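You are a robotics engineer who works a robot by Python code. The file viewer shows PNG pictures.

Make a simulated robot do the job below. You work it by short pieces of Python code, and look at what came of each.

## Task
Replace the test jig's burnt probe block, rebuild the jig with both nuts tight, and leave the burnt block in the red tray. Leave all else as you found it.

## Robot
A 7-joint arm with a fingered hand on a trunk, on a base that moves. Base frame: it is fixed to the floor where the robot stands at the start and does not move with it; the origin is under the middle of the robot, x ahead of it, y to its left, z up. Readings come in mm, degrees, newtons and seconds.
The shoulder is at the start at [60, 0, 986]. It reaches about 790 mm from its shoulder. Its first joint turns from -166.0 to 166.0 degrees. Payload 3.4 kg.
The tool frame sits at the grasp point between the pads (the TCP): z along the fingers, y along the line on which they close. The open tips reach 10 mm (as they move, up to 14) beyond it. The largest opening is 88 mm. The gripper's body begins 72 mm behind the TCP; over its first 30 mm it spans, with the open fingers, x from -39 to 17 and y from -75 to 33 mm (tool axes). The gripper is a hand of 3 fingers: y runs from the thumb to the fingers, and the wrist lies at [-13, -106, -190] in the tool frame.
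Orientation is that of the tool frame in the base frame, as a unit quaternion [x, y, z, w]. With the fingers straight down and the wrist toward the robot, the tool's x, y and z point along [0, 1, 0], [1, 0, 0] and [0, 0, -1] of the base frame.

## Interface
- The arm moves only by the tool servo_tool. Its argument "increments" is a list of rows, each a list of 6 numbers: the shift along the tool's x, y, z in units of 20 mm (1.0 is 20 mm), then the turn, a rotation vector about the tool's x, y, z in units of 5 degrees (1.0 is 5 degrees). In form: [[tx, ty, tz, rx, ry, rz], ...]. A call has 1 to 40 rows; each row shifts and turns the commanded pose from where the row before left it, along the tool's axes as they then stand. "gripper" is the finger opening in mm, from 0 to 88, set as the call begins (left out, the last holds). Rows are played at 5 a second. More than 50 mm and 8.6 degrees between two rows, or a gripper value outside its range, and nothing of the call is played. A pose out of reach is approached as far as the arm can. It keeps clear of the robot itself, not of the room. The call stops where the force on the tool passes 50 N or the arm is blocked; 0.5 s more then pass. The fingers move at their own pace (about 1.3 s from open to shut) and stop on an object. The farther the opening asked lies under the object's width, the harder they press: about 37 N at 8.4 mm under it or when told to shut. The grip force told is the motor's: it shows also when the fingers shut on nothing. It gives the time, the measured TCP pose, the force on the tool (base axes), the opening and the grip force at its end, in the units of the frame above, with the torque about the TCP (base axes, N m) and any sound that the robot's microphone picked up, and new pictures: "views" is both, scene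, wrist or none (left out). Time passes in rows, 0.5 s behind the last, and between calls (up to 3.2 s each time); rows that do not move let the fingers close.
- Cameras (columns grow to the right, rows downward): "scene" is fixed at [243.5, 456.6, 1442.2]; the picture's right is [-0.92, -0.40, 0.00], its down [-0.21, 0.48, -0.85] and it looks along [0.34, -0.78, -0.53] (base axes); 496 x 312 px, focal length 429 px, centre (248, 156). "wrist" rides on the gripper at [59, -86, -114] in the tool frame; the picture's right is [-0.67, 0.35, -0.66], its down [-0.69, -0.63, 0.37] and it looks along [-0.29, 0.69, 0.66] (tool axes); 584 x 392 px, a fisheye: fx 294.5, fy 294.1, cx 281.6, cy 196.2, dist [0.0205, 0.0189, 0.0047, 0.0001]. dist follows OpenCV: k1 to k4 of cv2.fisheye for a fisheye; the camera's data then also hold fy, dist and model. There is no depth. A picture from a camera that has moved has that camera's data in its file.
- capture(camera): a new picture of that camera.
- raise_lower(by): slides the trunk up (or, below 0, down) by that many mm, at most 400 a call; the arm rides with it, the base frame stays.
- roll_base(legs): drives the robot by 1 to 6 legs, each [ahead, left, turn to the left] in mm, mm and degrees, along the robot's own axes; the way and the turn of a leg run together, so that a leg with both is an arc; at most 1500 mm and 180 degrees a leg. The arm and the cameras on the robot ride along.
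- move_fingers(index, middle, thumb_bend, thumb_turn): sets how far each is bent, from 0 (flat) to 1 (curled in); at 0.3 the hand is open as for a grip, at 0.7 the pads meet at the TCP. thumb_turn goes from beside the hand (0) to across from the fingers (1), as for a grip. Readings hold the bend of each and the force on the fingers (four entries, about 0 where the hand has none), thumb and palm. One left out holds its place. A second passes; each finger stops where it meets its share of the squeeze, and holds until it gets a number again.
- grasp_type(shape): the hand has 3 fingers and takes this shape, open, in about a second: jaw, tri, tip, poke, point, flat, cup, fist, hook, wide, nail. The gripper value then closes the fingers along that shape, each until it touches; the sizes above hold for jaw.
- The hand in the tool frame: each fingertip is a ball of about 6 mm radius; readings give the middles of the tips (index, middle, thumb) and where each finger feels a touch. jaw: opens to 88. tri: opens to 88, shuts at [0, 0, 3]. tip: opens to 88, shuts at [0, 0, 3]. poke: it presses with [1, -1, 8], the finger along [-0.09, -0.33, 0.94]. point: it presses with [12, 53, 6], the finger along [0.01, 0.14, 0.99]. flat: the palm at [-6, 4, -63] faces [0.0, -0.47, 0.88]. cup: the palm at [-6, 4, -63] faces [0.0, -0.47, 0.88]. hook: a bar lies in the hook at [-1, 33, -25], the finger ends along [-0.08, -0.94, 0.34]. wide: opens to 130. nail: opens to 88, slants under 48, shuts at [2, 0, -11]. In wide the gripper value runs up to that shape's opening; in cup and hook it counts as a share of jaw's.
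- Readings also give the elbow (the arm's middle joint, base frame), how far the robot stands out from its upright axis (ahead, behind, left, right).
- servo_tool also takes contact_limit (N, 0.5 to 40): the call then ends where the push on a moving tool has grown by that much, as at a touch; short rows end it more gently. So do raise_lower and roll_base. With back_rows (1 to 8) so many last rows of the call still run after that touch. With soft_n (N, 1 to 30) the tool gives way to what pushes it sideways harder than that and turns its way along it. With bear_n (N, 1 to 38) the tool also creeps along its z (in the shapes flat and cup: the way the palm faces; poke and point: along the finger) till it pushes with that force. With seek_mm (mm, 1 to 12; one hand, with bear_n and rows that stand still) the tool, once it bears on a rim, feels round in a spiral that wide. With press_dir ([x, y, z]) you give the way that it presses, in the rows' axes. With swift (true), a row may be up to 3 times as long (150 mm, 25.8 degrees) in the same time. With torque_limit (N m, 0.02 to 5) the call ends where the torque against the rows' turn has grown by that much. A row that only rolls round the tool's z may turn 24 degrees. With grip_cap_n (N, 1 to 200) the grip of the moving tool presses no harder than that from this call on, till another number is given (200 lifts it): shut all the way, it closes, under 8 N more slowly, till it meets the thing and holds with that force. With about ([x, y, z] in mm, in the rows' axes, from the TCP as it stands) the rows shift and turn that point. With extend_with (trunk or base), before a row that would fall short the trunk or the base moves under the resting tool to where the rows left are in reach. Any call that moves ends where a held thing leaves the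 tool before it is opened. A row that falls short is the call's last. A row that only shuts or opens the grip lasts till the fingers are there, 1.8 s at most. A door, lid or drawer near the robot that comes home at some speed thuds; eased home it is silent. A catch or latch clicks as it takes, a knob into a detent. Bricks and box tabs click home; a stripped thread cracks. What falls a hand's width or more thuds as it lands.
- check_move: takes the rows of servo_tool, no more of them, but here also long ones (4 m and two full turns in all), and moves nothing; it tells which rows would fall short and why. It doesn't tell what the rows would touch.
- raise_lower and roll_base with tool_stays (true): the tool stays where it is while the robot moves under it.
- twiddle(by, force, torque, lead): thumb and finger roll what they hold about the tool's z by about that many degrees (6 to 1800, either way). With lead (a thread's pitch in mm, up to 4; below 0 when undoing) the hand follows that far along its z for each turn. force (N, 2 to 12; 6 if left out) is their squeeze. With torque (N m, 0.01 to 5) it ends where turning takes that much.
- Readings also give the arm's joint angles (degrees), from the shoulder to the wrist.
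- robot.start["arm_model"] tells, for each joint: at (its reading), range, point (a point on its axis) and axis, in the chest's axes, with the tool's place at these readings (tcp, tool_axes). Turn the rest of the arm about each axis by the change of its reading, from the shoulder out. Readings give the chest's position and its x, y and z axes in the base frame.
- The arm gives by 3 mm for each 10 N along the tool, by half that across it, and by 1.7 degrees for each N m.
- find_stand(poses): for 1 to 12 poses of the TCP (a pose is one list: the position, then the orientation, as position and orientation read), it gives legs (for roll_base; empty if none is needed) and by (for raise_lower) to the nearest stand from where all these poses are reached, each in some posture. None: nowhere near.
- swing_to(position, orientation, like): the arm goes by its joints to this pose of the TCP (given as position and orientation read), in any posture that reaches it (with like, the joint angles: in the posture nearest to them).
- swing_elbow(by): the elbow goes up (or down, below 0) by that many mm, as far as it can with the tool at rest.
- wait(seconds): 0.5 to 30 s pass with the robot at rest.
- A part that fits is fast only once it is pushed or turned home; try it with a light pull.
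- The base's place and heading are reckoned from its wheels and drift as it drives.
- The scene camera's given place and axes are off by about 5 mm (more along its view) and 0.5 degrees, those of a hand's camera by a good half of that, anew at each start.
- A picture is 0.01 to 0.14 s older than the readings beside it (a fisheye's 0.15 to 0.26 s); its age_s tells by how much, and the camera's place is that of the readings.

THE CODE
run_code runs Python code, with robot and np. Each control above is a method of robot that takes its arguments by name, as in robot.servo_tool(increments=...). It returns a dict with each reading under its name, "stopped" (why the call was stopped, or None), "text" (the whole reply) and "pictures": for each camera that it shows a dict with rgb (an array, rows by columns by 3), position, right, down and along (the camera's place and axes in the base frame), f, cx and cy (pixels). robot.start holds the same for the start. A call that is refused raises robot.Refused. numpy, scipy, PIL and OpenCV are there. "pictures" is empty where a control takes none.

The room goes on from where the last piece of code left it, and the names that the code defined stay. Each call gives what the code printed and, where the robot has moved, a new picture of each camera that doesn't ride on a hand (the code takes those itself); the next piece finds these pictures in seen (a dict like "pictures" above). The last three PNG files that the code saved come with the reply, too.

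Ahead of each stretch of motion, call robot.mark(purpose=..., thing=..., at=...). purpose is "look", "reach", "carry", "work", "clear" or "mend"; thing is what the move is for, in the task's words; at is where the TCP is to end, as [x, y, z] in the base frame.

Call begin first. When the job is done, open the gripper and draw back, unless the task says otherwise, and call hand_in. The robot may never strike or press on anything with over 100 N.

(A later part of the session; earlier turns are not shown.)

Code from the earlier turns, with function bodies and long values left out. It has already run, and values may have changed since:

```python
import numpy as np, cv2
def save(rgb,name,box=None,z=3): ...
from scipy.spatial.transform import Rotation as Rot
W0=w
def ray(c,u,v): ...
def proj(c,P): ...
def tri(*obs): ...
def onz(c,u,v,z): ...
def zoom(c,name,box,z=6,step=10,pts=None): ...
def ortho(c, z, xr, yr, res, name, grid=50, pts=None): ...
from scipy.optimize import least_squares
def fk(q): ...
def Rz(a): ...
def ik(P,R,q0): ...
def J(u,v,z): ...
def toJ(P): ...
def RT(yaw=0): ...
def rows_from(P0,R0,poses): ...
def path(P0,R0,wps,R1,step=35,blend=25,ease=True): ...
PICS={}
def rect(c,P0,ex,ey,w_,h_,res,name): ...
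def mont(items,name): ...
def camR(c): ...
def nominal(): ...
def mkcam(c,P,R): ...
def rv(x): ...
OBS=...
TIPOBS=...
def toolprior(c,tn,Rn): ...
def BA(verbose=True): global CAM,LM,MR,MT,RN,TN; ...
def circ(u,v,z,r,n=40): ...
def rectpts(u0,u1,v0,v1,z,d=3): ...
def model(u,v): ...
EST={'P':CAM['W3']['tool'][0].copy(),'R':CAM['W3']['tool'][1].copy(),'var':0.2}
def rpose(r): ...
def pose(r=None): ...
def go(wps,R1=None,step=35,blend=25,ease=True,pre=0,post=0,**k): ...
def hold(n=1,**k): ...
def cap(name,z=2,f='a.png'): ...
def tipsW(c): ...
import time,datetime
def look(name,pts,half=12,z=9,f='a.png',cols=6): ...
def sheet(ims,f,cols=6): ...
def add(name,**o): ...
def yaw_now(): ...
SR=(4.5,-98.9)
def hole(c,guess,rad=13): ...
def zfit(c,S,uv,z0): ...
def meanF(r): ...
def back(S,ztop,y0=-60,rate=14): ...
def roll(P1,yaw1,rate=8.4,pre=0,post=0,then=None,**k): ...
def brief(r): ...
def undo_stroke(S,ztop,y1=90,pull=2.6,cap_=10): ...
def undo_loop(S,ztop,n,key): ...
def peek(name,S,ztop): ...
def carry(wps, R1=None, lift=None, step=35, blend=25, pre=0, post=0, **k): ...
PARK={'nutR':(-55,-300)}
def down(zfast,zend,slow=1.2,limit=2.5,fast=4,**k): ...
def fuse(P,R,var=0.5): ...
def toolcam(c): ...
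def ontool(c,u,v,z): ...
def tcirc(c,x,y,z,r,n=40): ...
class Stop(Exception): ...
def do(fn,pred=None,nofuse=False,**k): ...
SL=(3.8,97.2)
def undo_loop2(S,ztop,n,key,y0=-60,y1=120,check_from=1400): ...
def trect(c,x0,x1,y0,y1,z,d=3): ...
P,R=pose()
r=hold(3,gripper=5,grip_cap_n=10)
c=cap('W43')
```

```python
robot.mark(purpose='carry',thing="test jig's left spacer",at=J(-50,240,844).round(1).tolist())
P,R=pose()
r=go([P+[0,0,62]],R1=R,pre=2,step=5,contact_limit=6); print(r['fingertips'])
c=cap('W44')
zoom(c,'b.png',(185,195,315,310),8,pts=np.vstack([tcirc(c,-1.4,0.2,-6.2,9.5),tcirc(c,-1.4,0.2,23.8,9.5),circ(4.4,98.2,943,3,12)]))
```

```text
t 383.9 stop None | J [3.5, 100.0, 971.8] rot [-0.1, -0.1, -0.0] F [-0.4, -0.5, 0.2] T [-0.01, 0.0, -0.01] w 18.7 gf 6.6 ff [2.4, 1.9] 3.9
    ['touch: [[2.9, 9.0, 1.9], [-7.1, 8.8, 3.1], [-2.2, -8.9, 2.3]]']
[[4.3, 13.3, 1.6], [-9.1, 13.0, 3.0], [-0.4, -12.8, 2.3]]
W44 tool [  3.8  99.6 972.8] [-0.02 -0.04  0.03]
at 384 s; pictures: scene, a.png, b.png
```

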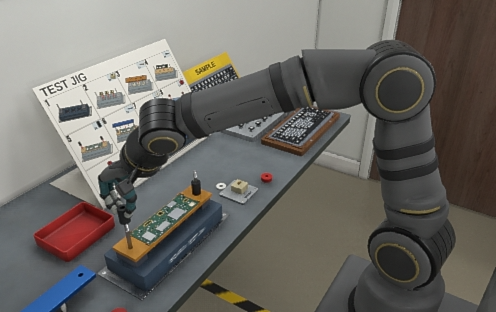

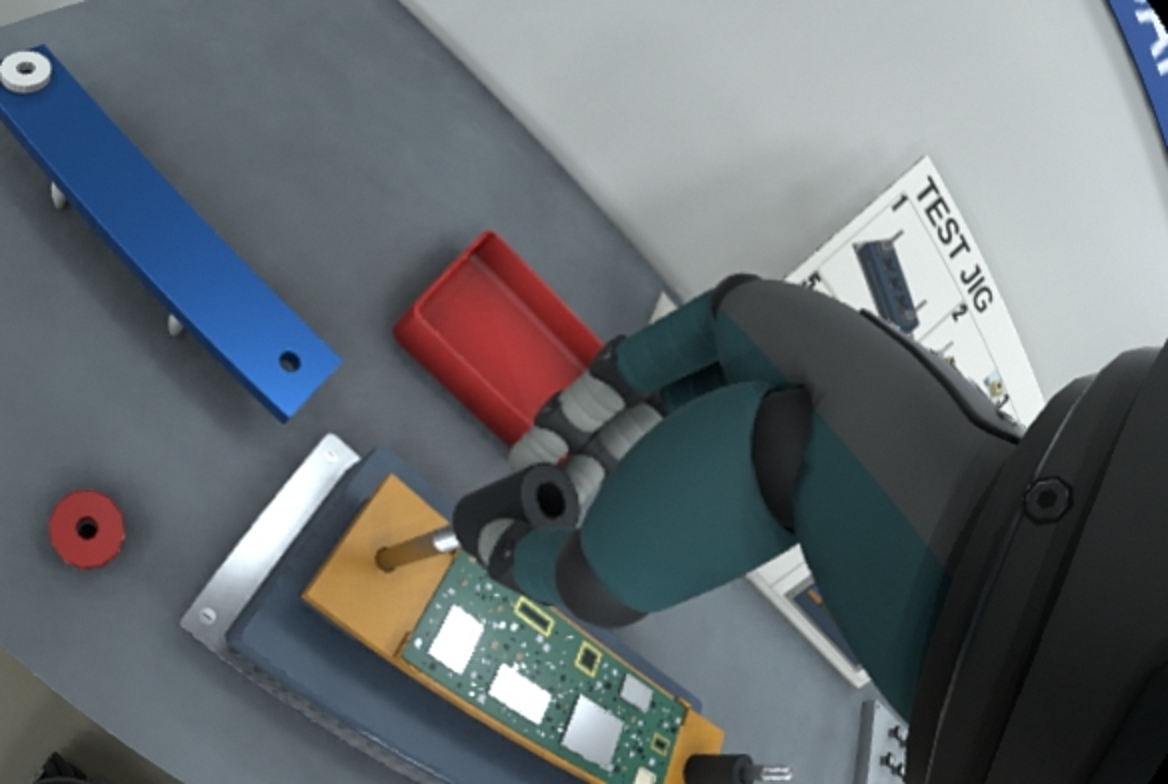

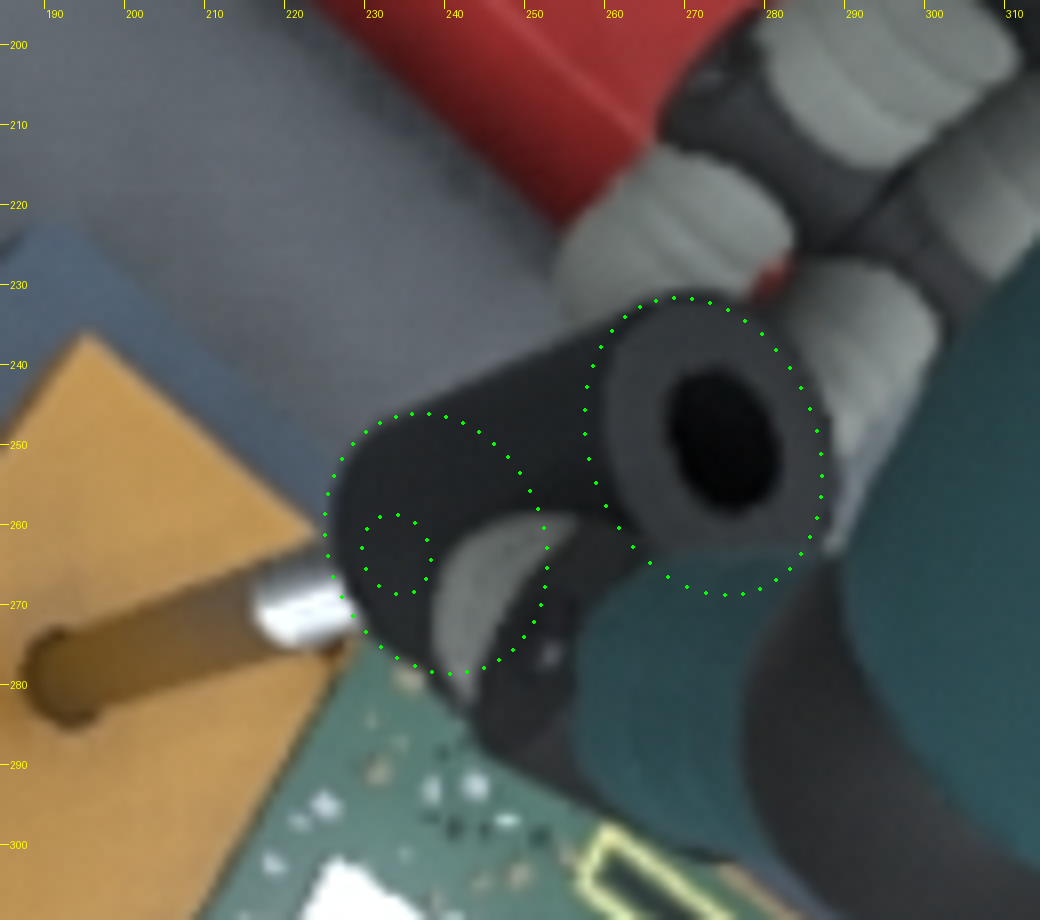

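```python
r=go([J(-5,125,982),J(-50,240,925),J(-50,240,854)],step=26)
r=down(848,838,limit=2.0,slow=1.0)
c=cap('W45')
zoom(c,'b.png',(185,195,315,310),8,pts=np.vstack([tcirc(c,-1.4,0.2,-6.2,9.5),tcirc(c,-1.4,0.2,23.8,9.5)]))
```

```text
t 386.6 stop None | J [-50.2, 240.8, 853.7] rot [0.3, 0.1, 0.2] F [-1.2, 0.9, 0.4] T [0.0, -0.01, -0.01] w 14.7 gf 8.5 ff [3.1, 3.6] 6.5
    ['touch: [[2.1, 9.3, 3.4], [-9.3, 9.2, 3.5], [-2.1, -7.4, 2.2]]']
t 388.8 stop stopped in row 9: the force on the tool changed by as much as was asked; the commanded pose now lies on the row's line, as far along as the tool got | J [-50.5, 239.1, 844.8] rot [0.3, 0.1, 0.2] F [1.0, 0.2, -0.1] T [-0.02, 0.02, 0.02] w 14.3 gf 9.3 ff [4.7, 3.2] 7.2
    ['touch: [[3.1, 7.4, 3.4], [-7.7, 8.3, 3.0], [-1.3, -7.8, 1.9]]', "stopped in row 9: the force on the tool changed by as much as was asked; the commanded pose now lies on the row's line, as far along as the tool got"]
W45 tool [-49.7 239.5 845.2] [0.1  0.06 0.06]
at 389 s; pictures: scene, a.png, b.png
```

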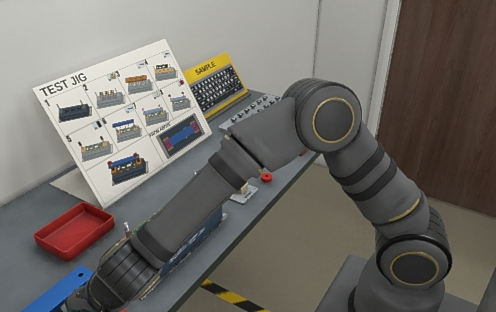

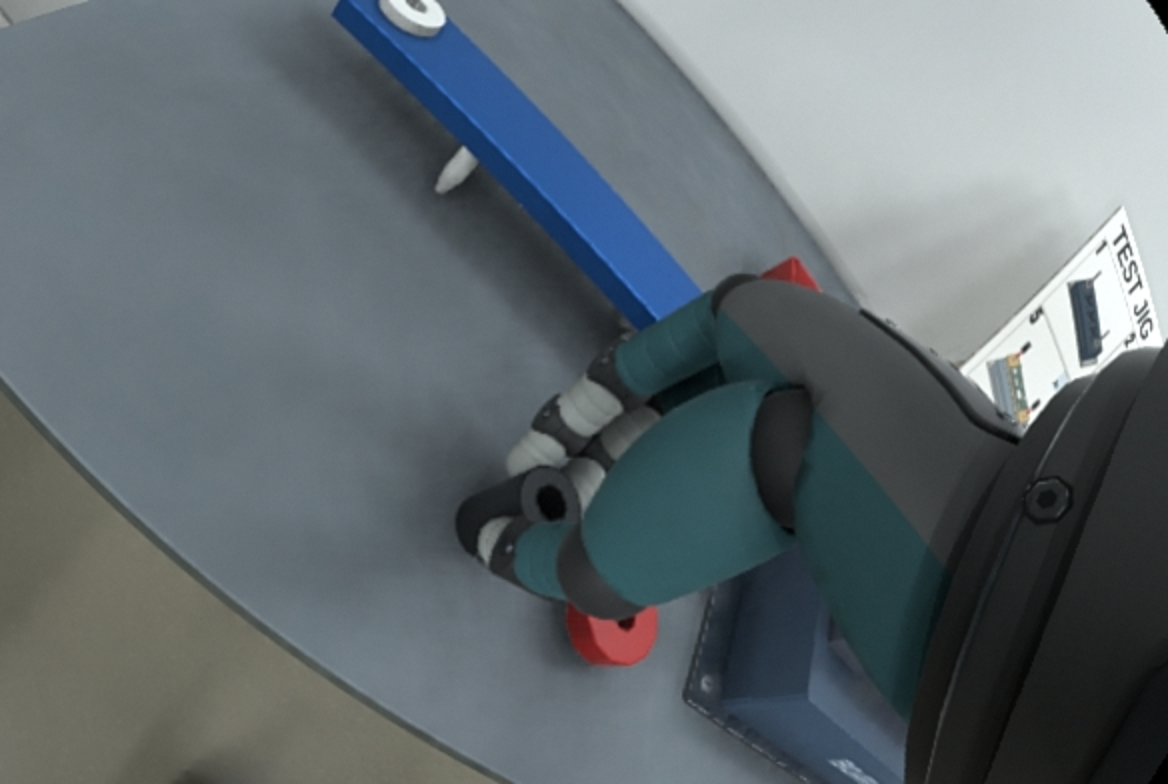

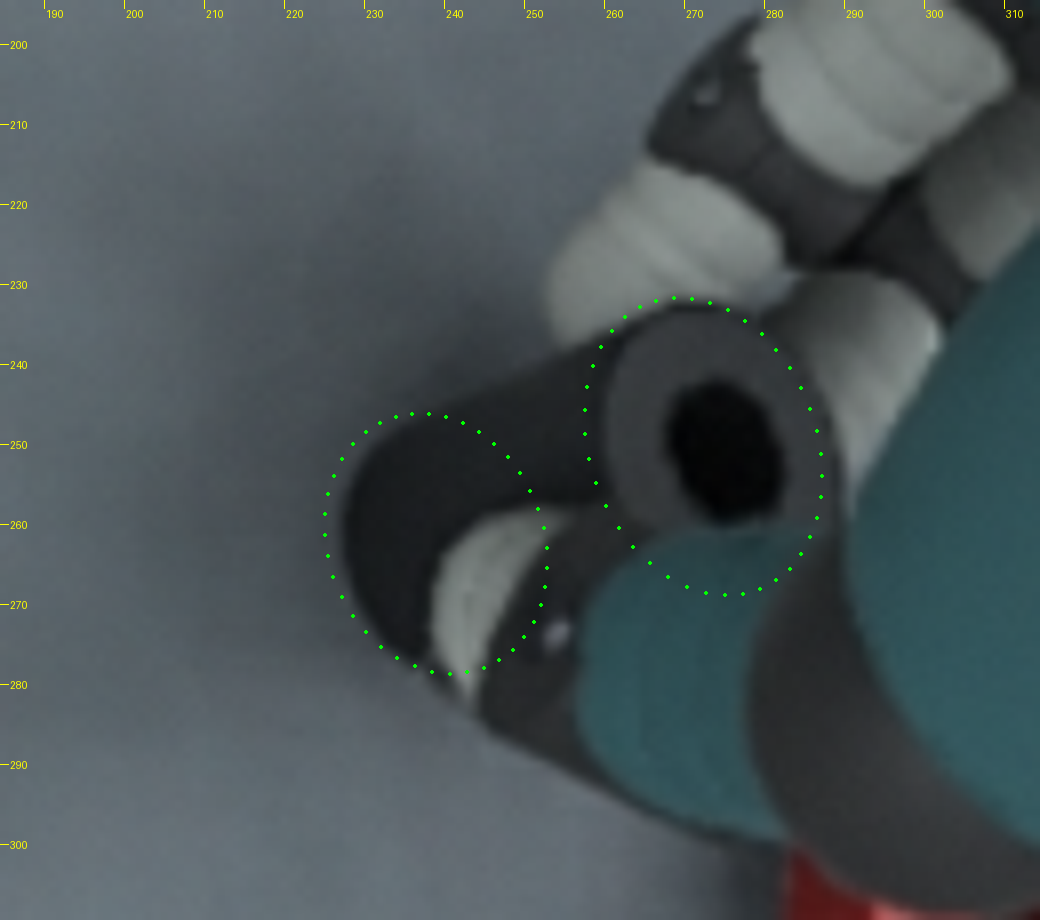

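```python
r=hold(3,bear_n=1.5)
PARK['spL']=toJ(pose()[0]); print(PARK['spL'])
assert meanF(r)[2]>0.6
robot.mark(purpose='reach',thing="test jig's right spacer",at=J(4.5,-97,911).round(1).tolist())
r=carry([J(-48,232,975),J(4.5,-80,985),J(4.5,-97,975),J(4.5,-97,940)],lift=22,pre=2,gripper=36,step=38)
c=cap('W46')
zoom(c,'b.png',(165,205,295,330),8,pts=np.vstack([circ(*SR,917,9.3),circ(*SR,887,9.3),circ(*SR,943,3,12),tipsW(c)]))
```

```text
t 390.1 stop None | J [-50.9, 239.3, 844.6] rot [0.3, 0.2, 0.1] F [0.8, 0.0, 1.8] T [-0.01, -0.02, 0.02] w 14.3 gf 9.7 ff [4.5, 4.0] 7.6
    ['mean force: [0.21, -0.47, 1.65]', 'touch: [[3.6, 7.4, 3.2], [-8.4, 9.4, 3.0], [-0.7, -8.3, 2.5]]']
[-50.2 239.4 844.6]
t 395.8 stop None | J [3.5, -96.5, 940.1] rot [-0.1, 0.1, -0.0] F [-0.4, -0.5, -0.3] T [0.01, 0.01, -0.01] w 35.8 gf 0.0 ff [0.1, 0.1] 0.0
W46 tool [  3.7 -97.1 939.4] [0.   0.01 0.  ]
at 396 s; pictures: scene, a.png, b.png
```

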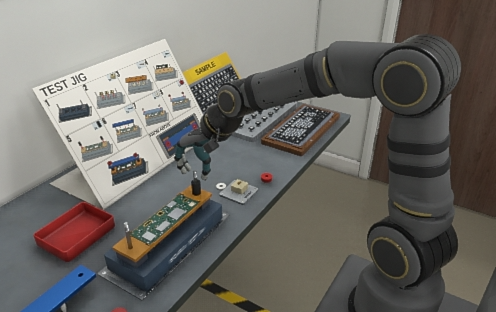

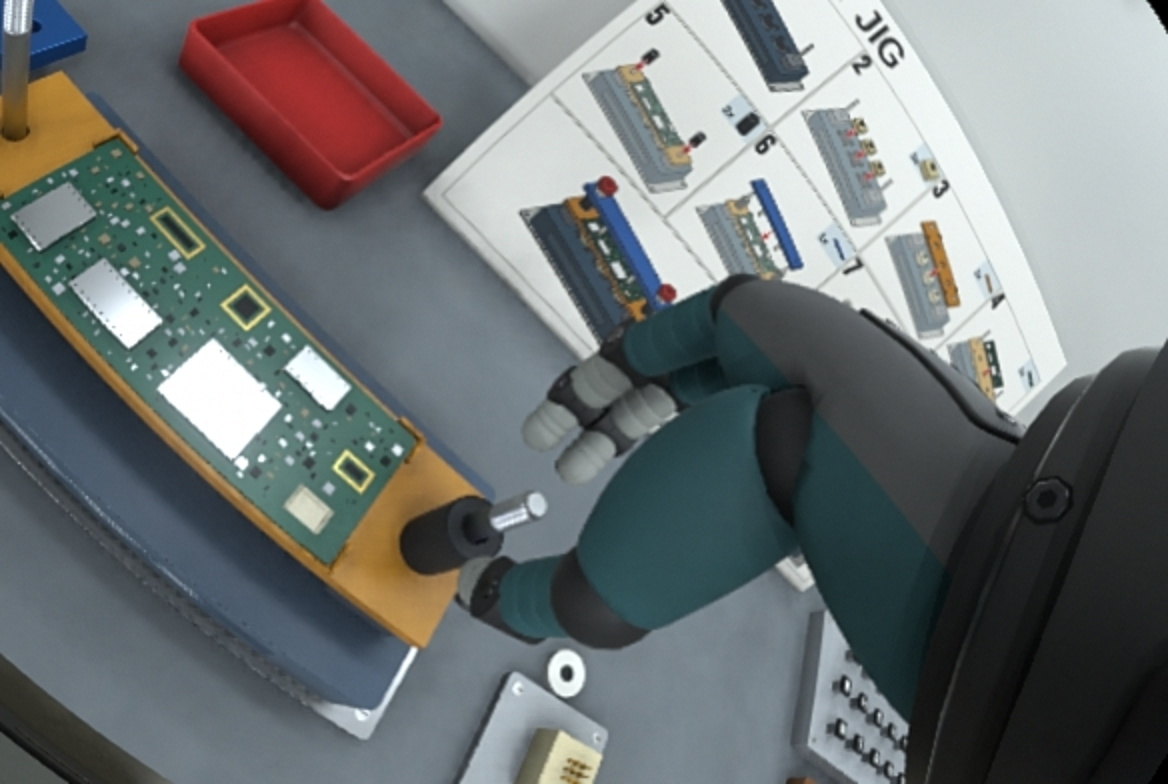

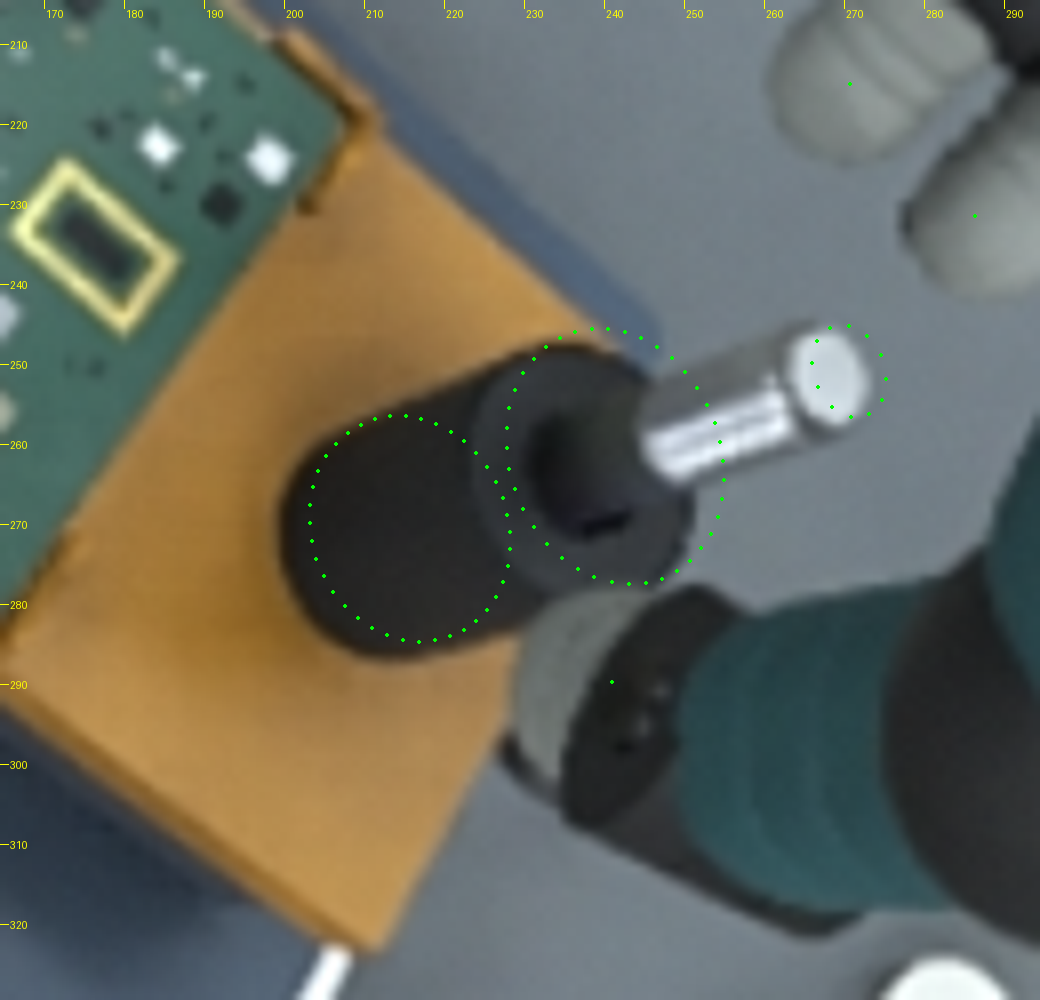

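```python
eX=LM['bBR']-LM['bBL']; eX/=np.linalg.norm(eX); eY=LM['bTR']-LM['bBR']; eY-=eX*(eY@eX); eY/=np.linalg.norm(eY); B00=LM['bBL'].copy()
def gray(c):
    if 'g' not in c: c['g']=cv2.cvtColor(c['rgb'],cv2.COLOR_RGB2GRAY).astype(np.float32)
    return c['g']
HM=np.zeros((392,584),np.uint8); cv2.fillPoly(HM,[np.array([(252,215),(270,175),(312,148),(365,130),(420,142),(505,200),(540,180),(584,165),(584,392),(445,392),(445,350),(395,280),(320,328),(262,342),(212,318),(215,285),(285,262)])],1)
def patch(c,P,e1,e2,h,res):
    a=np.arange(-h,h+1e-6,res); A,B=np.meshgrid(a,a)
    uv=proj(c,P+A.ravel()[:,None]*e1+B.ravel()[:,None]*e2).astype(np.float32)
    ok=(uv[:,0]>1)&(uv[:,0]<582)&(uv[:,1]>1)&(uv[:,1]<390)
    if not ok.all() or HM[uv[:,1].astype(int),uv[:,0].astype(int)].any(): return None
    return cv2.remap(gray(c),uv[:,0].reshape(A.shape),uv[:,1].reshape(A.shape),cv2.INTER_CUBIC)
def match(c,P,e1,e2,T,h,res,sr=6):
    I=patch(c,P,e1,e2,h+sr,res)
    if I is None: return None
    N=cv2.matchTemplate(cv2.GaussianBlur(I,(0,0),1.2),cv2.GaussianBlur(T,(0,0),1.2),cv2.TM_CCOEFF_NORMED); _,mx,_,(x,y)=cv2.minMaxLoc(N)
    if mx<0.85 or x in(0,N.shape[1]-1) or y in(0,N.shape[0]-1): return None
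    dx=0.5*(N[y,x-1]-N[y,x+1])/(N[y,x-1]-2*N[y,x]+N[y,x+1]); dy=0.5*(N[y-1,x]-N[y+1,x])/(N[y-1,x]-2*N[y,x]+N[y+1,x])
    return proj(c,P+((x+dx)*res-sr)*e1+((y+dy)*res-sr)*e2)[0]
BP={}
cands=[(75,55),(125,50),(25,160),(27,130),(78,130),(130,135),(180,135),(110,165),(195,165),(30,215),(75,225),(130,220),(180,225),(110,255),(195,255),(235,225),(285,225),(340,220),(390,225),(300,255),(400,255),(235,135),(285,135),(340,130),(390,135),(265,45),(370,45),(250,85),(20,15),(40,282),(100,282)]
for i,(a,b) in enumerate(cands):
    P=B00+a*eX+b*eY
    for k in ('W4','W3','W37','W36','W14','W7','W22','W2'):
        T=patch(CAM[k],P,eX,eY,13,0.5)
        if T is not None and T.std()>12: BP['p%d'%i]=(P,T,k); break
print(len(BP))
def boardobs(name):
    o={}
    for l,(P,T,k) in BP.items():
        uv=match(CAM[name],LM.get(l,P),eX,eY,T,13,0.5)
        if uv is not None: o[l]=tuple(uv)
    return o
USE=['W0','W1','W2','W3','W4','W5','W6','W7','W8','W14','W15','W16','W17','W18','W20','W22','W23','W24','W27','W29','W36','W37','W38','W42','W44','W46']
BO={k:boardobs(k) for k in USE}; print({k:len(v) for k,v in BO.items()})
L3={l:LM[l] for l in('sA','sB','sC','sD','jNR','jFR')}; L3.update(jNL=J(-44,132,823),jFL=J(52,132,823),tR=J(*SR,943),tL=J(*SL,943))
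ims=[]
for k,ls in dict(W16=['tR','sA','jNR'],W17=['tR','jNR'],W22=['tR','sA','sB','sC','jNR','jFR'],W46=['tR','sA','sD','jNR'],W36=['tR','tL','jNL'],W37=['tR','tL','jNL'],W29=['tR','tL','jNL','jFL'],W42=['tR','tL','jNL','jFL'],W27=['jNL','jFL'],W23=['jNL'],W14=['sA','sB','sC','sD','jNR','jFR'],W44=['jNL','jFL']).items():
    ims+=look(k,{l:L3[l] for l in ls},half=10,z=11)
sheet(ims[:21],'a.png',7); sheet(ims[21:],'b.png',7)
```

```text
28
{'W0': 23, 'W1': 10, 'W2': 17, 'W3': 15, 'W4': 13, 'W5': 0, 'W6': 0, 'W7': 5, 'W8': 1, 'W14': 5, 'W15': 4, 'W16': 14, 'W17': 13, 'W18': 14, 'W20': 14, 'W22': 15, 'W23': 9, 'W24': 9, 'W27': 2, 'W29': 5, 'W36': 10, 'W37': 11, 'W38': 10, 'W42': 5, 'W44': 3, 'W46': 13}
at 396 s; pictures: a.png, b.png
```

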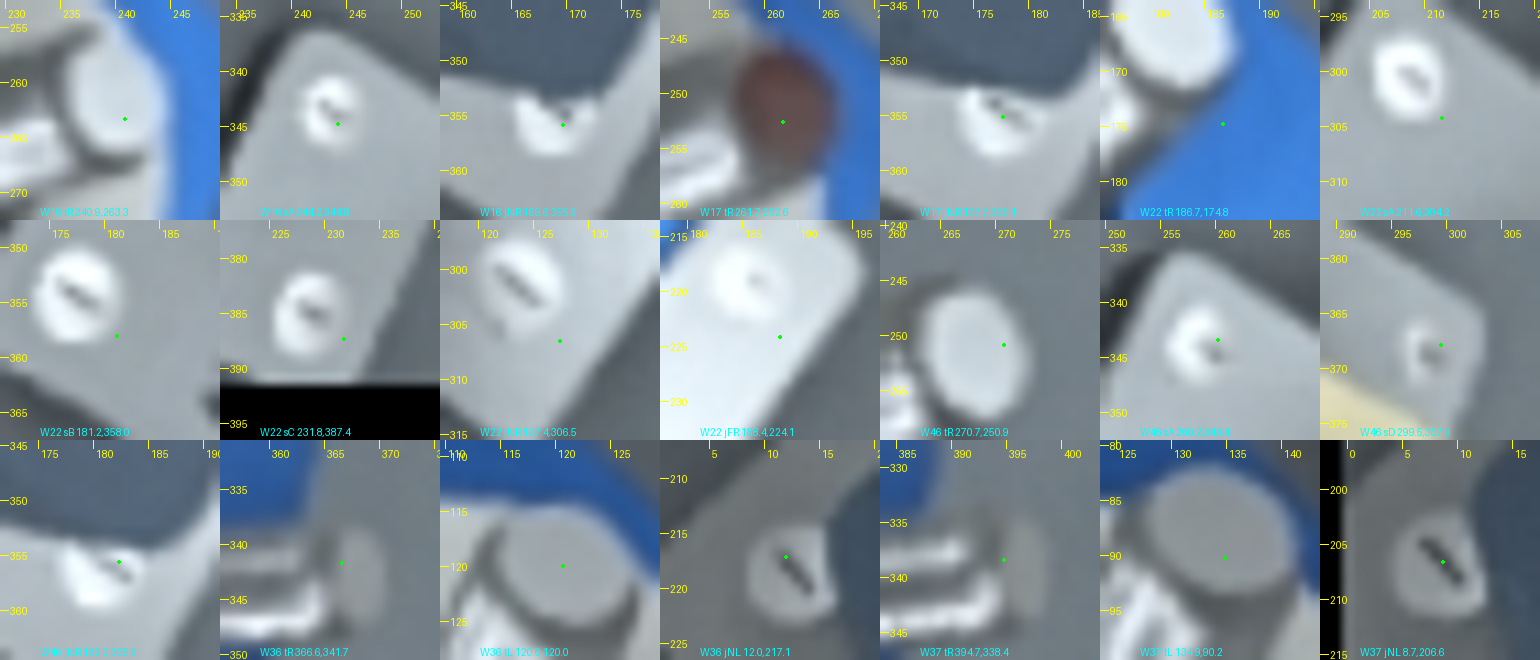

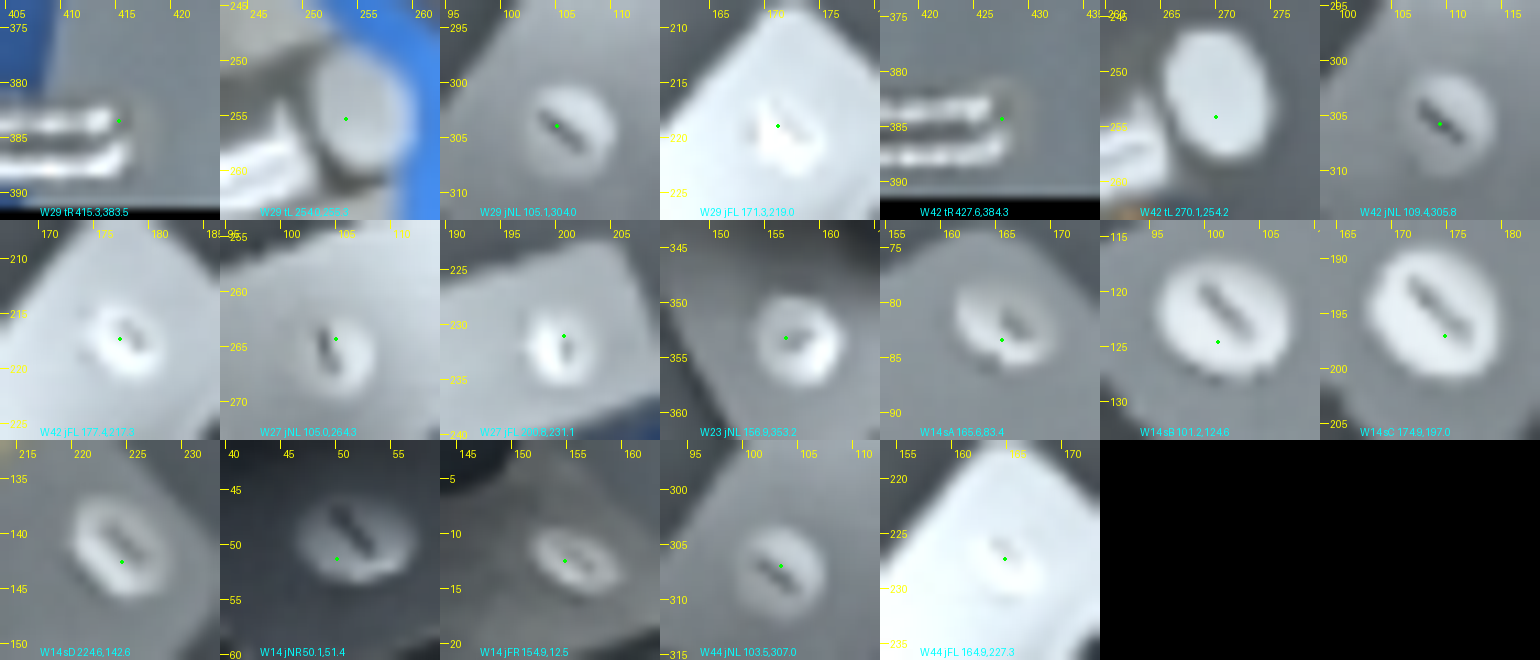

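```python
add('W16',tR=(240.2,260.9),sA=(243.7,343.6),jNR=(168.9,355.0)); add('W17',tR=(261.9,251.1),jNR=(177.3,355.1))
add('W46',tR=(268.2,251.8),sA=(258.7,343.9),sD=(298.5,368.7),jNR=(180.8,356.1))
add('W36',tR=(368,343),tL=(120.5,120),jNL=(12.5,218.4)); add('W37',tR=(396.6,339),tL=(134.4,87.7),jNL=(8.4,207))
add('W29',tL=(255.6,254.3),jNL=(106.2,304.6),jFL=(172.4,219.9)); add('W42',tL=(270.3,252),jNL=(110.1,305.7),jFL=(177.9,217.3))
add('W27',jNL=(105.2,265.8),jFL=(200.6,232.3)); add('W23',jNL=(158.1,353.4),nutL=(243.1,262.0))
add('W14',sA=(165.9,81.9),sB=(101.7,122.4),sC=(174,195),sD=(224.4,141.1),jNR=(51.8,49.7),jFR=(155.8,12.6)); add('W44',jNL=(103.6,307.5),jFL=(165.2,227.8))
for k,o in BO.items():
    if k not in('W22','W8'): add(k,**o)
for l in list(OBS):
    if len(OBS[l])<2: OBS.pop(l)
def BA2():
    global MT,MR,TN,RN
    TN,RN=nominal(); names=sorted({k for o in OBS.values() for k in o}); lms=list(OBS)
    pri={k:(toolprior(PICS[k],TN,RN) if k[0]!='S' else (PICS[k]['position'],camR(PICS[k]))) for k in names}
    L0=np.array([LM[l] if l in LM else (BP[l][0] if l in BP else L3[l]) for l in lms])
    idx={k:[j for j,l in enumerate(lms) if k in OBS[l]] for k in names}; uvs={k:np.array([OBS[lms[j]][k] for j in idx[k]]) for k in names}
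    sig={k:np.array([0.3 if lms[j][0]=='p' else 0.45 for j in idx[k]])[:,None] for k in names}
    isb=[j for j,l in enumerate(lms) if l[0]=='p']; nB=np.cross(eX,eY); n=len(names)
    TP=np.array([t for t,_,_ in TIPOBS]);TU=np.array([u for _,u,_ in TIPOBS]);TS=np.array([s for _,_,s in TIPOBS])[:,None]
    def unpack(x):
        mt=TN+x[:3]; mR=RN@rv(x[3:6]); cams={}; D=x[6:6+6*n].reshape(n,6); RR=Rot.from_rotvec(np.radians(D[:,3:])).as_matrix()
        for i,k in enumerate(names):
            P=pri[k][0]+D[i,:3]; R=RR[i]@pri[k][1]
            cams[k]=mkcam(PICS[k],P,R) if k[0]=='S' else dict(mkcam(PICS[k],P+R@mt,R@mR),tool=(P,R))
        return mt,mR,cams,L0+x[6+6*n:].reshape(-1,3)
    SP=np.array([[a]*3+[b]*3 for a,b in [{'S0':(7,.6),'W0':(3,.4)}.get(k,(.6,.13)) for k in names]]).ravel()
    def f(x):
        mt,mR,cams,L=unpack(x); res=[x[:3]/3,x[3:6]/0.35,x[6:6+6*n]/SP,((proj(mkcam(W0,mt,mR),TP)-TU)/TS).ravel(),((L[isb]-B00)@nB)/3]
        for k in names: res.append(((proj(cams[k],L[idx[k]])-uvs[k])/sig[k]).ravel())
        return np.concatenate(res)
    s=least_squares(f,np.zeros(6+6*n+3*len(lms)),loss='soft_l1',f_scale=2,max_nfev=12)
    MT,MR,cams,L=unpack(s.x); CAM.update(cams); LM.update(zip(lms,L))
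    sd=np.sqrt(np.diag(np.linalg.inv(s.jac.T@s.jac)))
    print('mount',MT.round(2),s.x[:6].round(2),sd[:6].round(2),'cost',round(s.cost,1),len(s.fun))
    for i,k in enumerate(names): print(k,s.x[6+6*i:12+6*i].round(2),toJ(CAM[k]['tool'][0]) if k[0]!='S' else '',np.sqrt(np.mean((proj(cams[k],L[idx[k]])-uvs[k])**2)).round(2))
    for j,l in enumerate(lms):
        if l[0]!='p': print(l,toJ(L[j]),sd[6+6*n+3*j:][:3].round(1))
t0=time.time(); BA2(); print(time.time()-t0)
```

```text
mount [  55.12  -81.74 -113.32] [-3.01  3.77  0.91  0.02  0.23  0.24] [0.34 0.38 0.43 0.09 0.08 0.07] cost 67.9 824
S0 [-0.    0.32  0.11  0.03  0.05  0.17]  0.29
W0 [-1.72  0.48 -0.32 -0.04  0.04  0.02] [-377.7 -271.2 1068.1] 0.16
W1 [ 1.05 -0.54 -0.26 -0.04  0.19 -0.13] [-255.6 -368.4 1068.2] 0.24
W14 [-0.35 -0.77 -0.28  0.07  0.15  0.06] [ -56.4 -299.8  848.5] 0.13
W15 [-0.18 -0.28  0.14 -0.03 -0.08 -0.09] [ -56.  -299.8  834.3] 0.08
W16 [-0.73 -0.65 -0.07 -0.05 -0.03 -0.01] [  6.3 -99.3 962.3] 0.08
W17 [-0.08 -0.46 -0.02 -0.03 -0.05 -0.06] [  4.6 -99.2 943.8] 0.06
W18 [ 0.41 -0.79  0.18 -0.06 -0.01 -0.07] [   4.  -100.2  920.8] 0.05
W2 [-0.76  1.   -0.1  -0.04 -0.    0.01] [ -70.7 -140.7 1018.2] 0.21
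W20 [ 0.07 -0.06  0.11 -0.02 -0.04 -0.01] [   4.7 -100.5  946.4] 0.02
W23 [ 0.34  0.23  0.03 -0.03 -0.06  0.04] [  5.5  98.  965. ] 0.08
W24 [ 0.05  0.25 -0.14  0.02 -0.03 -0.02] [  4.2  97.2 942.9] 0.08
W27 [ 0.19  0.5   0.1  -0.03 -0.02  0.17] [  2.9  97.7 950.5] 0.13
W29 [-0.35  0.37 -0.47 -0.08 -0.1  -0.05] [  3.9  97.6 950.4] 0.13
W3 [-0.48 -0.03  0.67 -0.01  0.   -0.02] [ -0.4 -97.7 968.2] 0.14
W36 [ 0.12  0.06 -0.15  0.04  0.02 -0.03] [  5.1   3.  945.1] 0.08
W37 [ 0.21 -0.47 -0.43  0.03  0.02  0.  ] [  4.8   2.1 922.8] 0.07
W38 [-0.03  0.17 -0.34  0.04  0.08  0.04] [  4.7   1.  953. ] 0.03
W4 [ 0.51 -0.42 -0.   -0.03 -0.06 -0.03] [  4.7 -98.9 943.4] 0.13
W42 [-0.72 -0.25 -0.2   0.06  0.04 -0.11] [  4.2  99.3 939.4] 0.07
W44 [ 0.47 -0.39 -0.6   0.14  0.15 -0.05] [  4.2  99.1 972.1] 0.11
W46 [ 0.61 -0.13  1.56 -0.01 -0.12  0.02] [  4.3 -97.3 940.8] 0.09
W5 [-0.58  0.45 -0.24 -0.02  0.04 -0.02] [  4.3 -98.7 945.3] 0.34
W6 [ 0.47  0.44 -0.3   0.03 -0.04  0.03] [  3.8 -99.1 947.4] 0.16
W7 [ 0.18  0.33  0.36 -0.05 -0.06  0.33] [  4.5 -97.7 945.3] 0.11
nutR [  4.2 -99.1 944.8] [0.6 0.5 0.9]
nutL [  3.6  97.3 944.6] [0.4 0.5 0.5]
sA [   3.  -193.   825.8] [0.4 0.4 0.6]
sB [ -53.4 -193.2  825.7] [0.4 0.4 0.7]
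sC [ -53.5 -249.   826.2] [0.7 0.5 1.1]
sD [   3.  -248.9  826.3] [0.5 0.5 0.7]
jFR [  51.7 -133.2  824. ] [0.6 0.4 0.8]
bTR [ 349.1 -417.8 1087.5] [1.6 1.4 1. ]
bBL [198.1   0.4 826.5] [1.2 0.5 1.1]
bBR [ 201.5 -421.2  826.2] [1.5 1.6 1.4]
jNR [ -43.5 -133.3  822.5] [0.3 0.3 0.6]
tR [  3.9 -98.5 943.9] [0.5 0.6 0.8]
tL [  3.9  97.5 943.3] [0.5 0.4 0.7]
jNL [-44.2 131.5 823.3] [0.4 0.4 1.1]
jFL [ 51.7 131.6 823. ] [1.6 0.5 2.9]
15.711745023727417
at 396 s; pictures: none, as the robot has not moved
```

```python
SR=(4.0,-98.6); SL=(3.9,97.4)
def loc(name,setest=True,**man):
    c=CAM[name]; o=boardobs(name); o={l:uv for l,uv in o.items() if l in LM}; o.update(c.get('man',{})); o.update(man); c['man']=dict(c.get('man',{}),**man)
    if len(o)<3 and not man: return c
    P0,R0=c.get('prior',c['tool']); Ls=np.array([LM[l] for l in o]); U=np.array(list(o.values())); sg=np.array([0.25 if l[0]=='p' else 0.35 for l in o])[:,None]
    def mk(x):
        P=P0+x[:3]; R=rv(x[3:])@R0; return dict(mkcam(c,P+R@MT,R@MR),tool=(P,R),prior=(P0,R0))
    s=least_squares(lambda x:np.r_[x[:3]/0.8,x[3:]/0.09,((proj(mk(x),Ls)-U)/sg).ravel()],np.zeros(6),loss='soft_l1',f_scale=2)
    CAM[name]=c=mk(s.x); sd=np.sqrt(np.diag(np.linalg.inv(s.jac.T@s.jac)))
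    print(name,'loc n',len(o),'d',s.x.round(2),'sd',sd[:3].round(2),'rms',np.sqrt(np.mean((proj(c,Ls)-U)**2)).round(2),'->',toJ(c['tool'][0]),np.degrees(Rot.from_matrix(c['tool'][1]@RT().T).as_rotvec()).round(2))
    if setest: EST['P'],EST['R']=c['tool'][0].copy(),c['tool'][1].copy(); EST['var']=float(np.mean(sd[:3]**2))
    return c
_cap=cap
def cap(name,z=2,f='a.png'):
    _cap(name,z,f); return loc(name)
EST['P'],EST['R']=[x.copy() for x in CAM['W46']['tool']]; EST['var']=0.1
c=CAM['W46']; print(toJ(onz(c,237.5,263.3,917.5)))
r=go([J(3.6,-96.8,911)],gripper=33,step=10)
r=hold(3,gripper=5,grip_cap_n=10)
robot.mark(purpose='carry',thing="test jig's right spacer",at=J(-55,-355,844).round(1).tolist())
P,R=pose()
r=go([P+[0,0,62]],R1=R,step=5,contact_limit=6); print(r['fingertips'])
c=cap('W47')
zoom(c,'b.png',(185,195,315,310),8,pts=np.vstack([tcirc(c,-1.8,0.2,-6.2,9.3),tcirc(c,-1.8,0.2,23.8,9.3),circ(*SR,943.6,3,12)]))
```

```text
[  2.7 -97.9 917.5]
t 397.2 stop None | J [2.6, -96.8, 908.9] rot [-0.1, -0.1, -0.0] F [-0.3, -0.9, 0.1] T [0.03, 0.01, -0.01] w 32.1 gf 0.0 ff [0.0, 0.0] 0.0
t 398.6 stop None | J [3.1, -97.1, 909.1] rot [-0.1, -0.1, -0.0] F [1.6, 0.4, -0.7] T [0.01, -0.04, -0.01] w 13.3 gf 10.3 ff [6.2, 3.7] 8.3
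    ['mean force: [0.56, 0.27, 0.31]', 'touch: [[4.2, 6.7, 2.8], [-8.0, 7.9, 3.3], [-0.6, -9.2, 1.8]]']
t 402.1 stop None | J [3.4, -98.1, 971.8] rot [-0.1, -0.1, -0.0] F [-0.9, 0.1, -0.5] T [0.04, 0.02, 0.0] w 13.1 gf 10.0 ff [5.6, 3.6] 8.7
    ['touch: [[3.3, 7.0, 2.9], [-7.8, 8.2, 2.7], [0.0, -9.6, 1.6]]']
[[5.6, 10.1, 3.2], [-10.0, 10.7, 3.5], [0.8, -12.9, 1.8]]
W47 tool [  3.3 -97.3 972.2] [-0.03 -0.02 -0.  ]
W47 loc n 15 d [-0.2   0.2  -2.   -0.03  0.09  0.04] sd [0.32 0.34 0.51] rms 0.04 -> [  3.1 -97.2 970.2] [-0.06  0.07  0.04]
at 402 s; pictures: scene, a.png, b.png
```

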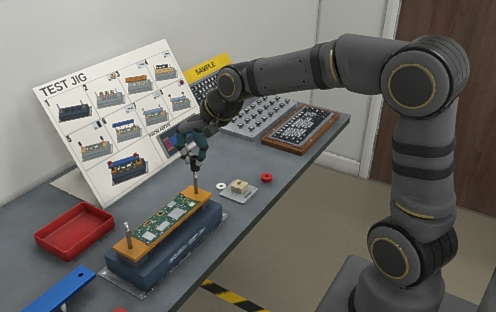

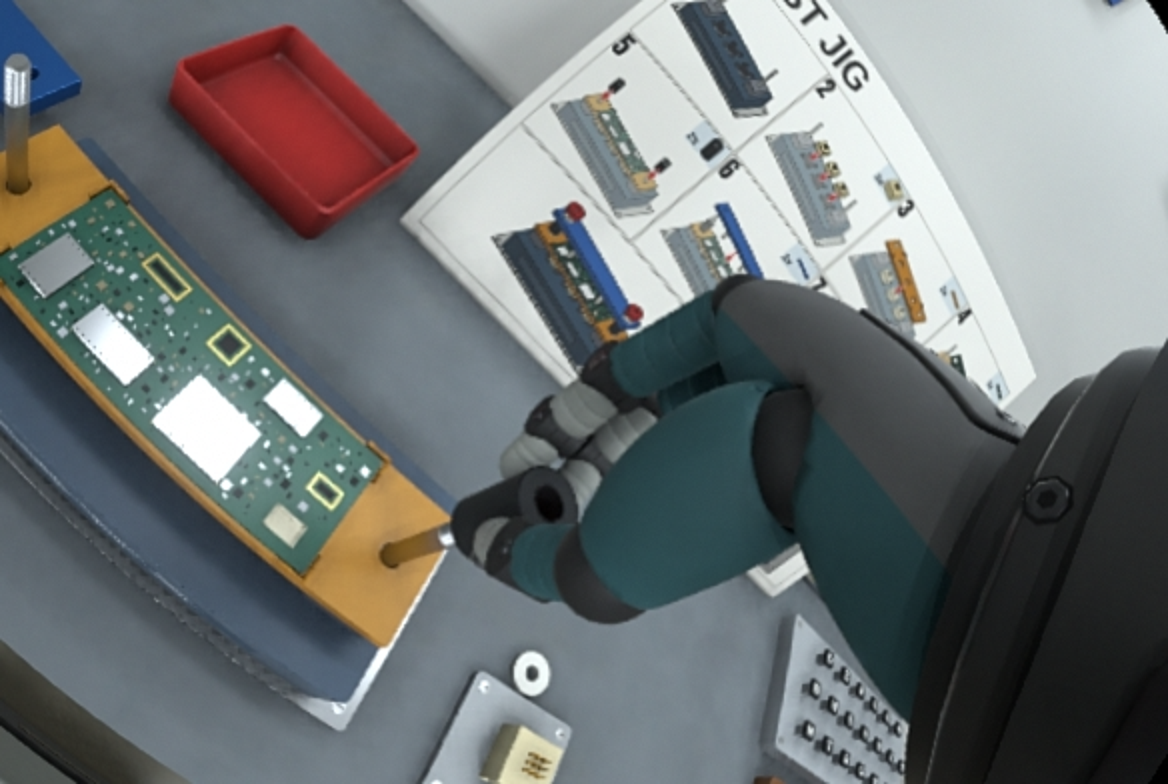

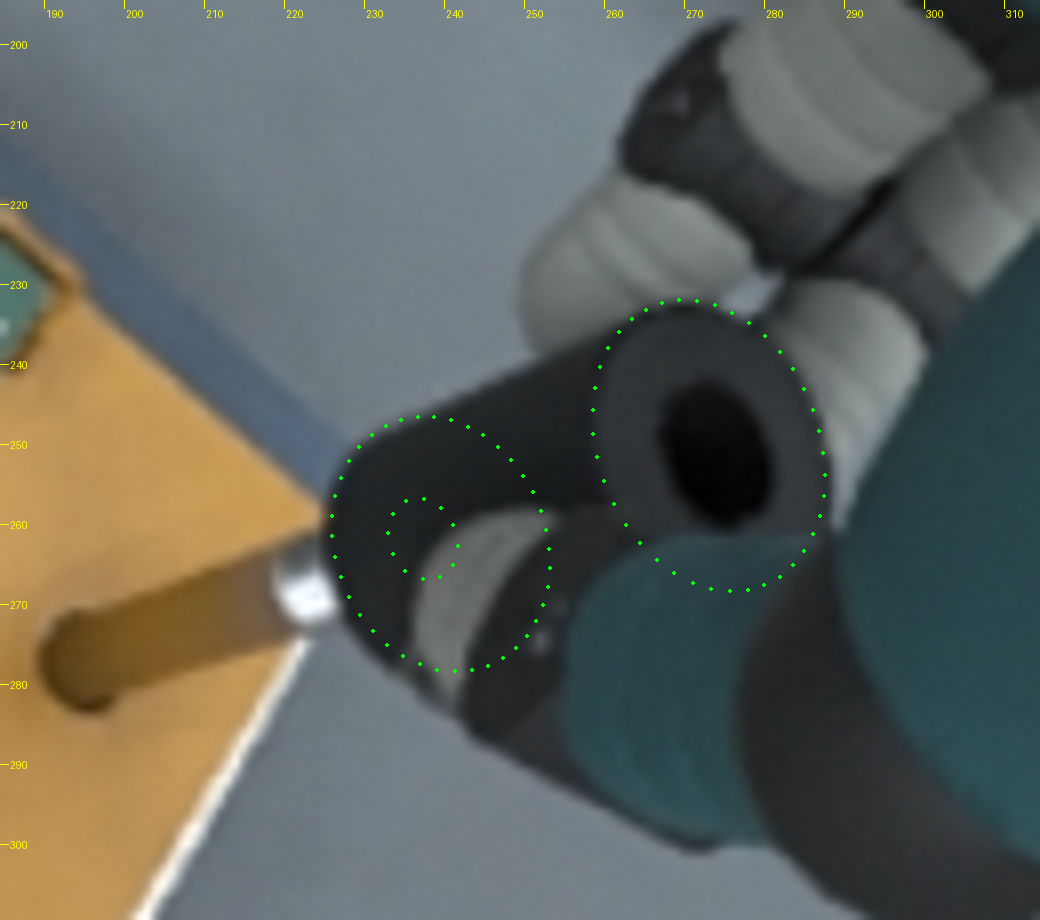

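```python
EST['P'][2]=972; c=cap('W48')
zoom(c,'b.png',(185,195,315,310),8,pts=np.vstack([tcirc(c,-1.8,0.2,-6.2,9.3),tcirc(c,-1.8,0.2,23.8,9.3),circ(*SR,943.6,3,12)]))
for i in range(3):
    s=robot.capture(camera='wrist'); print(s['taken'],s['text'],s['pictures']['wrist']['age_s'])
```

```text
W48 tool [  3.1 -97.3 972.1] [-0.05  0.06  0.04]
W48 loc n 15 d [-0.02  0.06 -1.64  0.    0.07  0.01] sd [0.32 0.33 0.48] rms 0.05 -> [  3.  -97.2 970.5] [-0.05  0.13  0.05]
 taken 0.2
 taken 0.2
 taken 0.2
at 402 s; pictures: a.png, b.png
```

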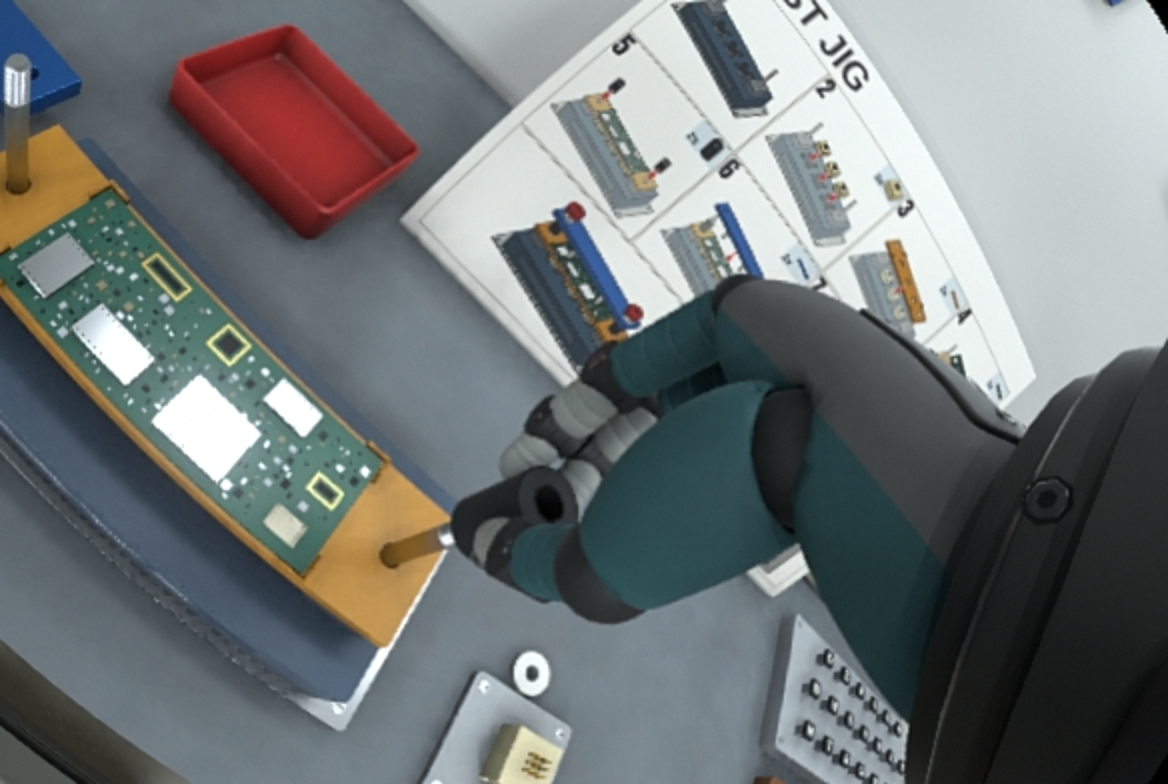

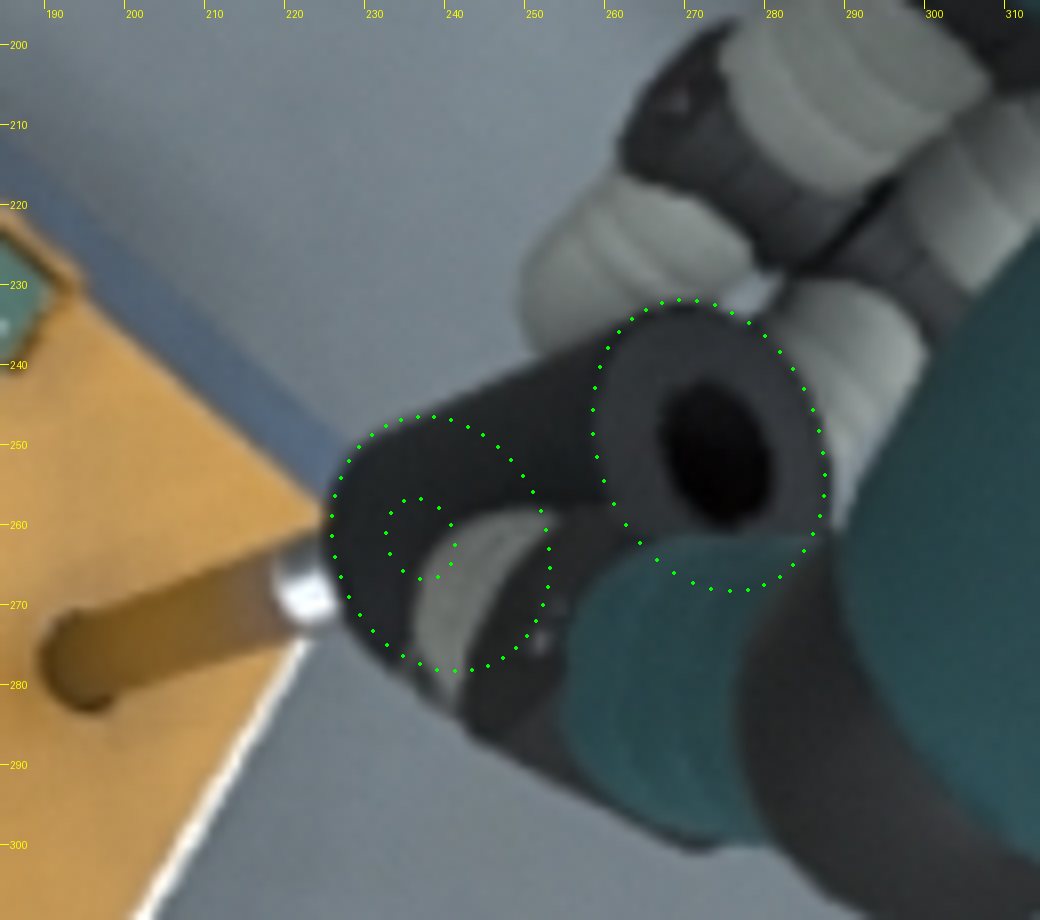

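```python
r=do('wait',seconds=0.5); EST['P'][2]=971.5; c=cap('W49',f=None)
```

```text
t 402.6 stop None | J [3.5, -98.2, 971.9] rot [-0.1, -0.1, -0.0] F [1.2, 0.8, -0.6] T [0.04, -0.01, -0.01] w 13.1 gf 9.8 ff [5.6, 3.5] 8.7
    ['mean force: [-0.07, 0.12, 0.23]', 'touch: [[4.1, 7.2, 2.8], [-7.9, 8.2, 2.3], [-0.1, -8.7, 1.9]]']
W49 tool [  3.2 -97.5 971.7] [-0.05  0.09  0.04]
W49 loc n 15 d [ 0.12 -0.12 -0.    0.   -0.01 -0.01] sd [0.32 0.33 0.41] rms 0.04 -> [  3.3 -97.6 971.7] [-0.05  0.08  0.03]
at 403 s; pictures: scene
```

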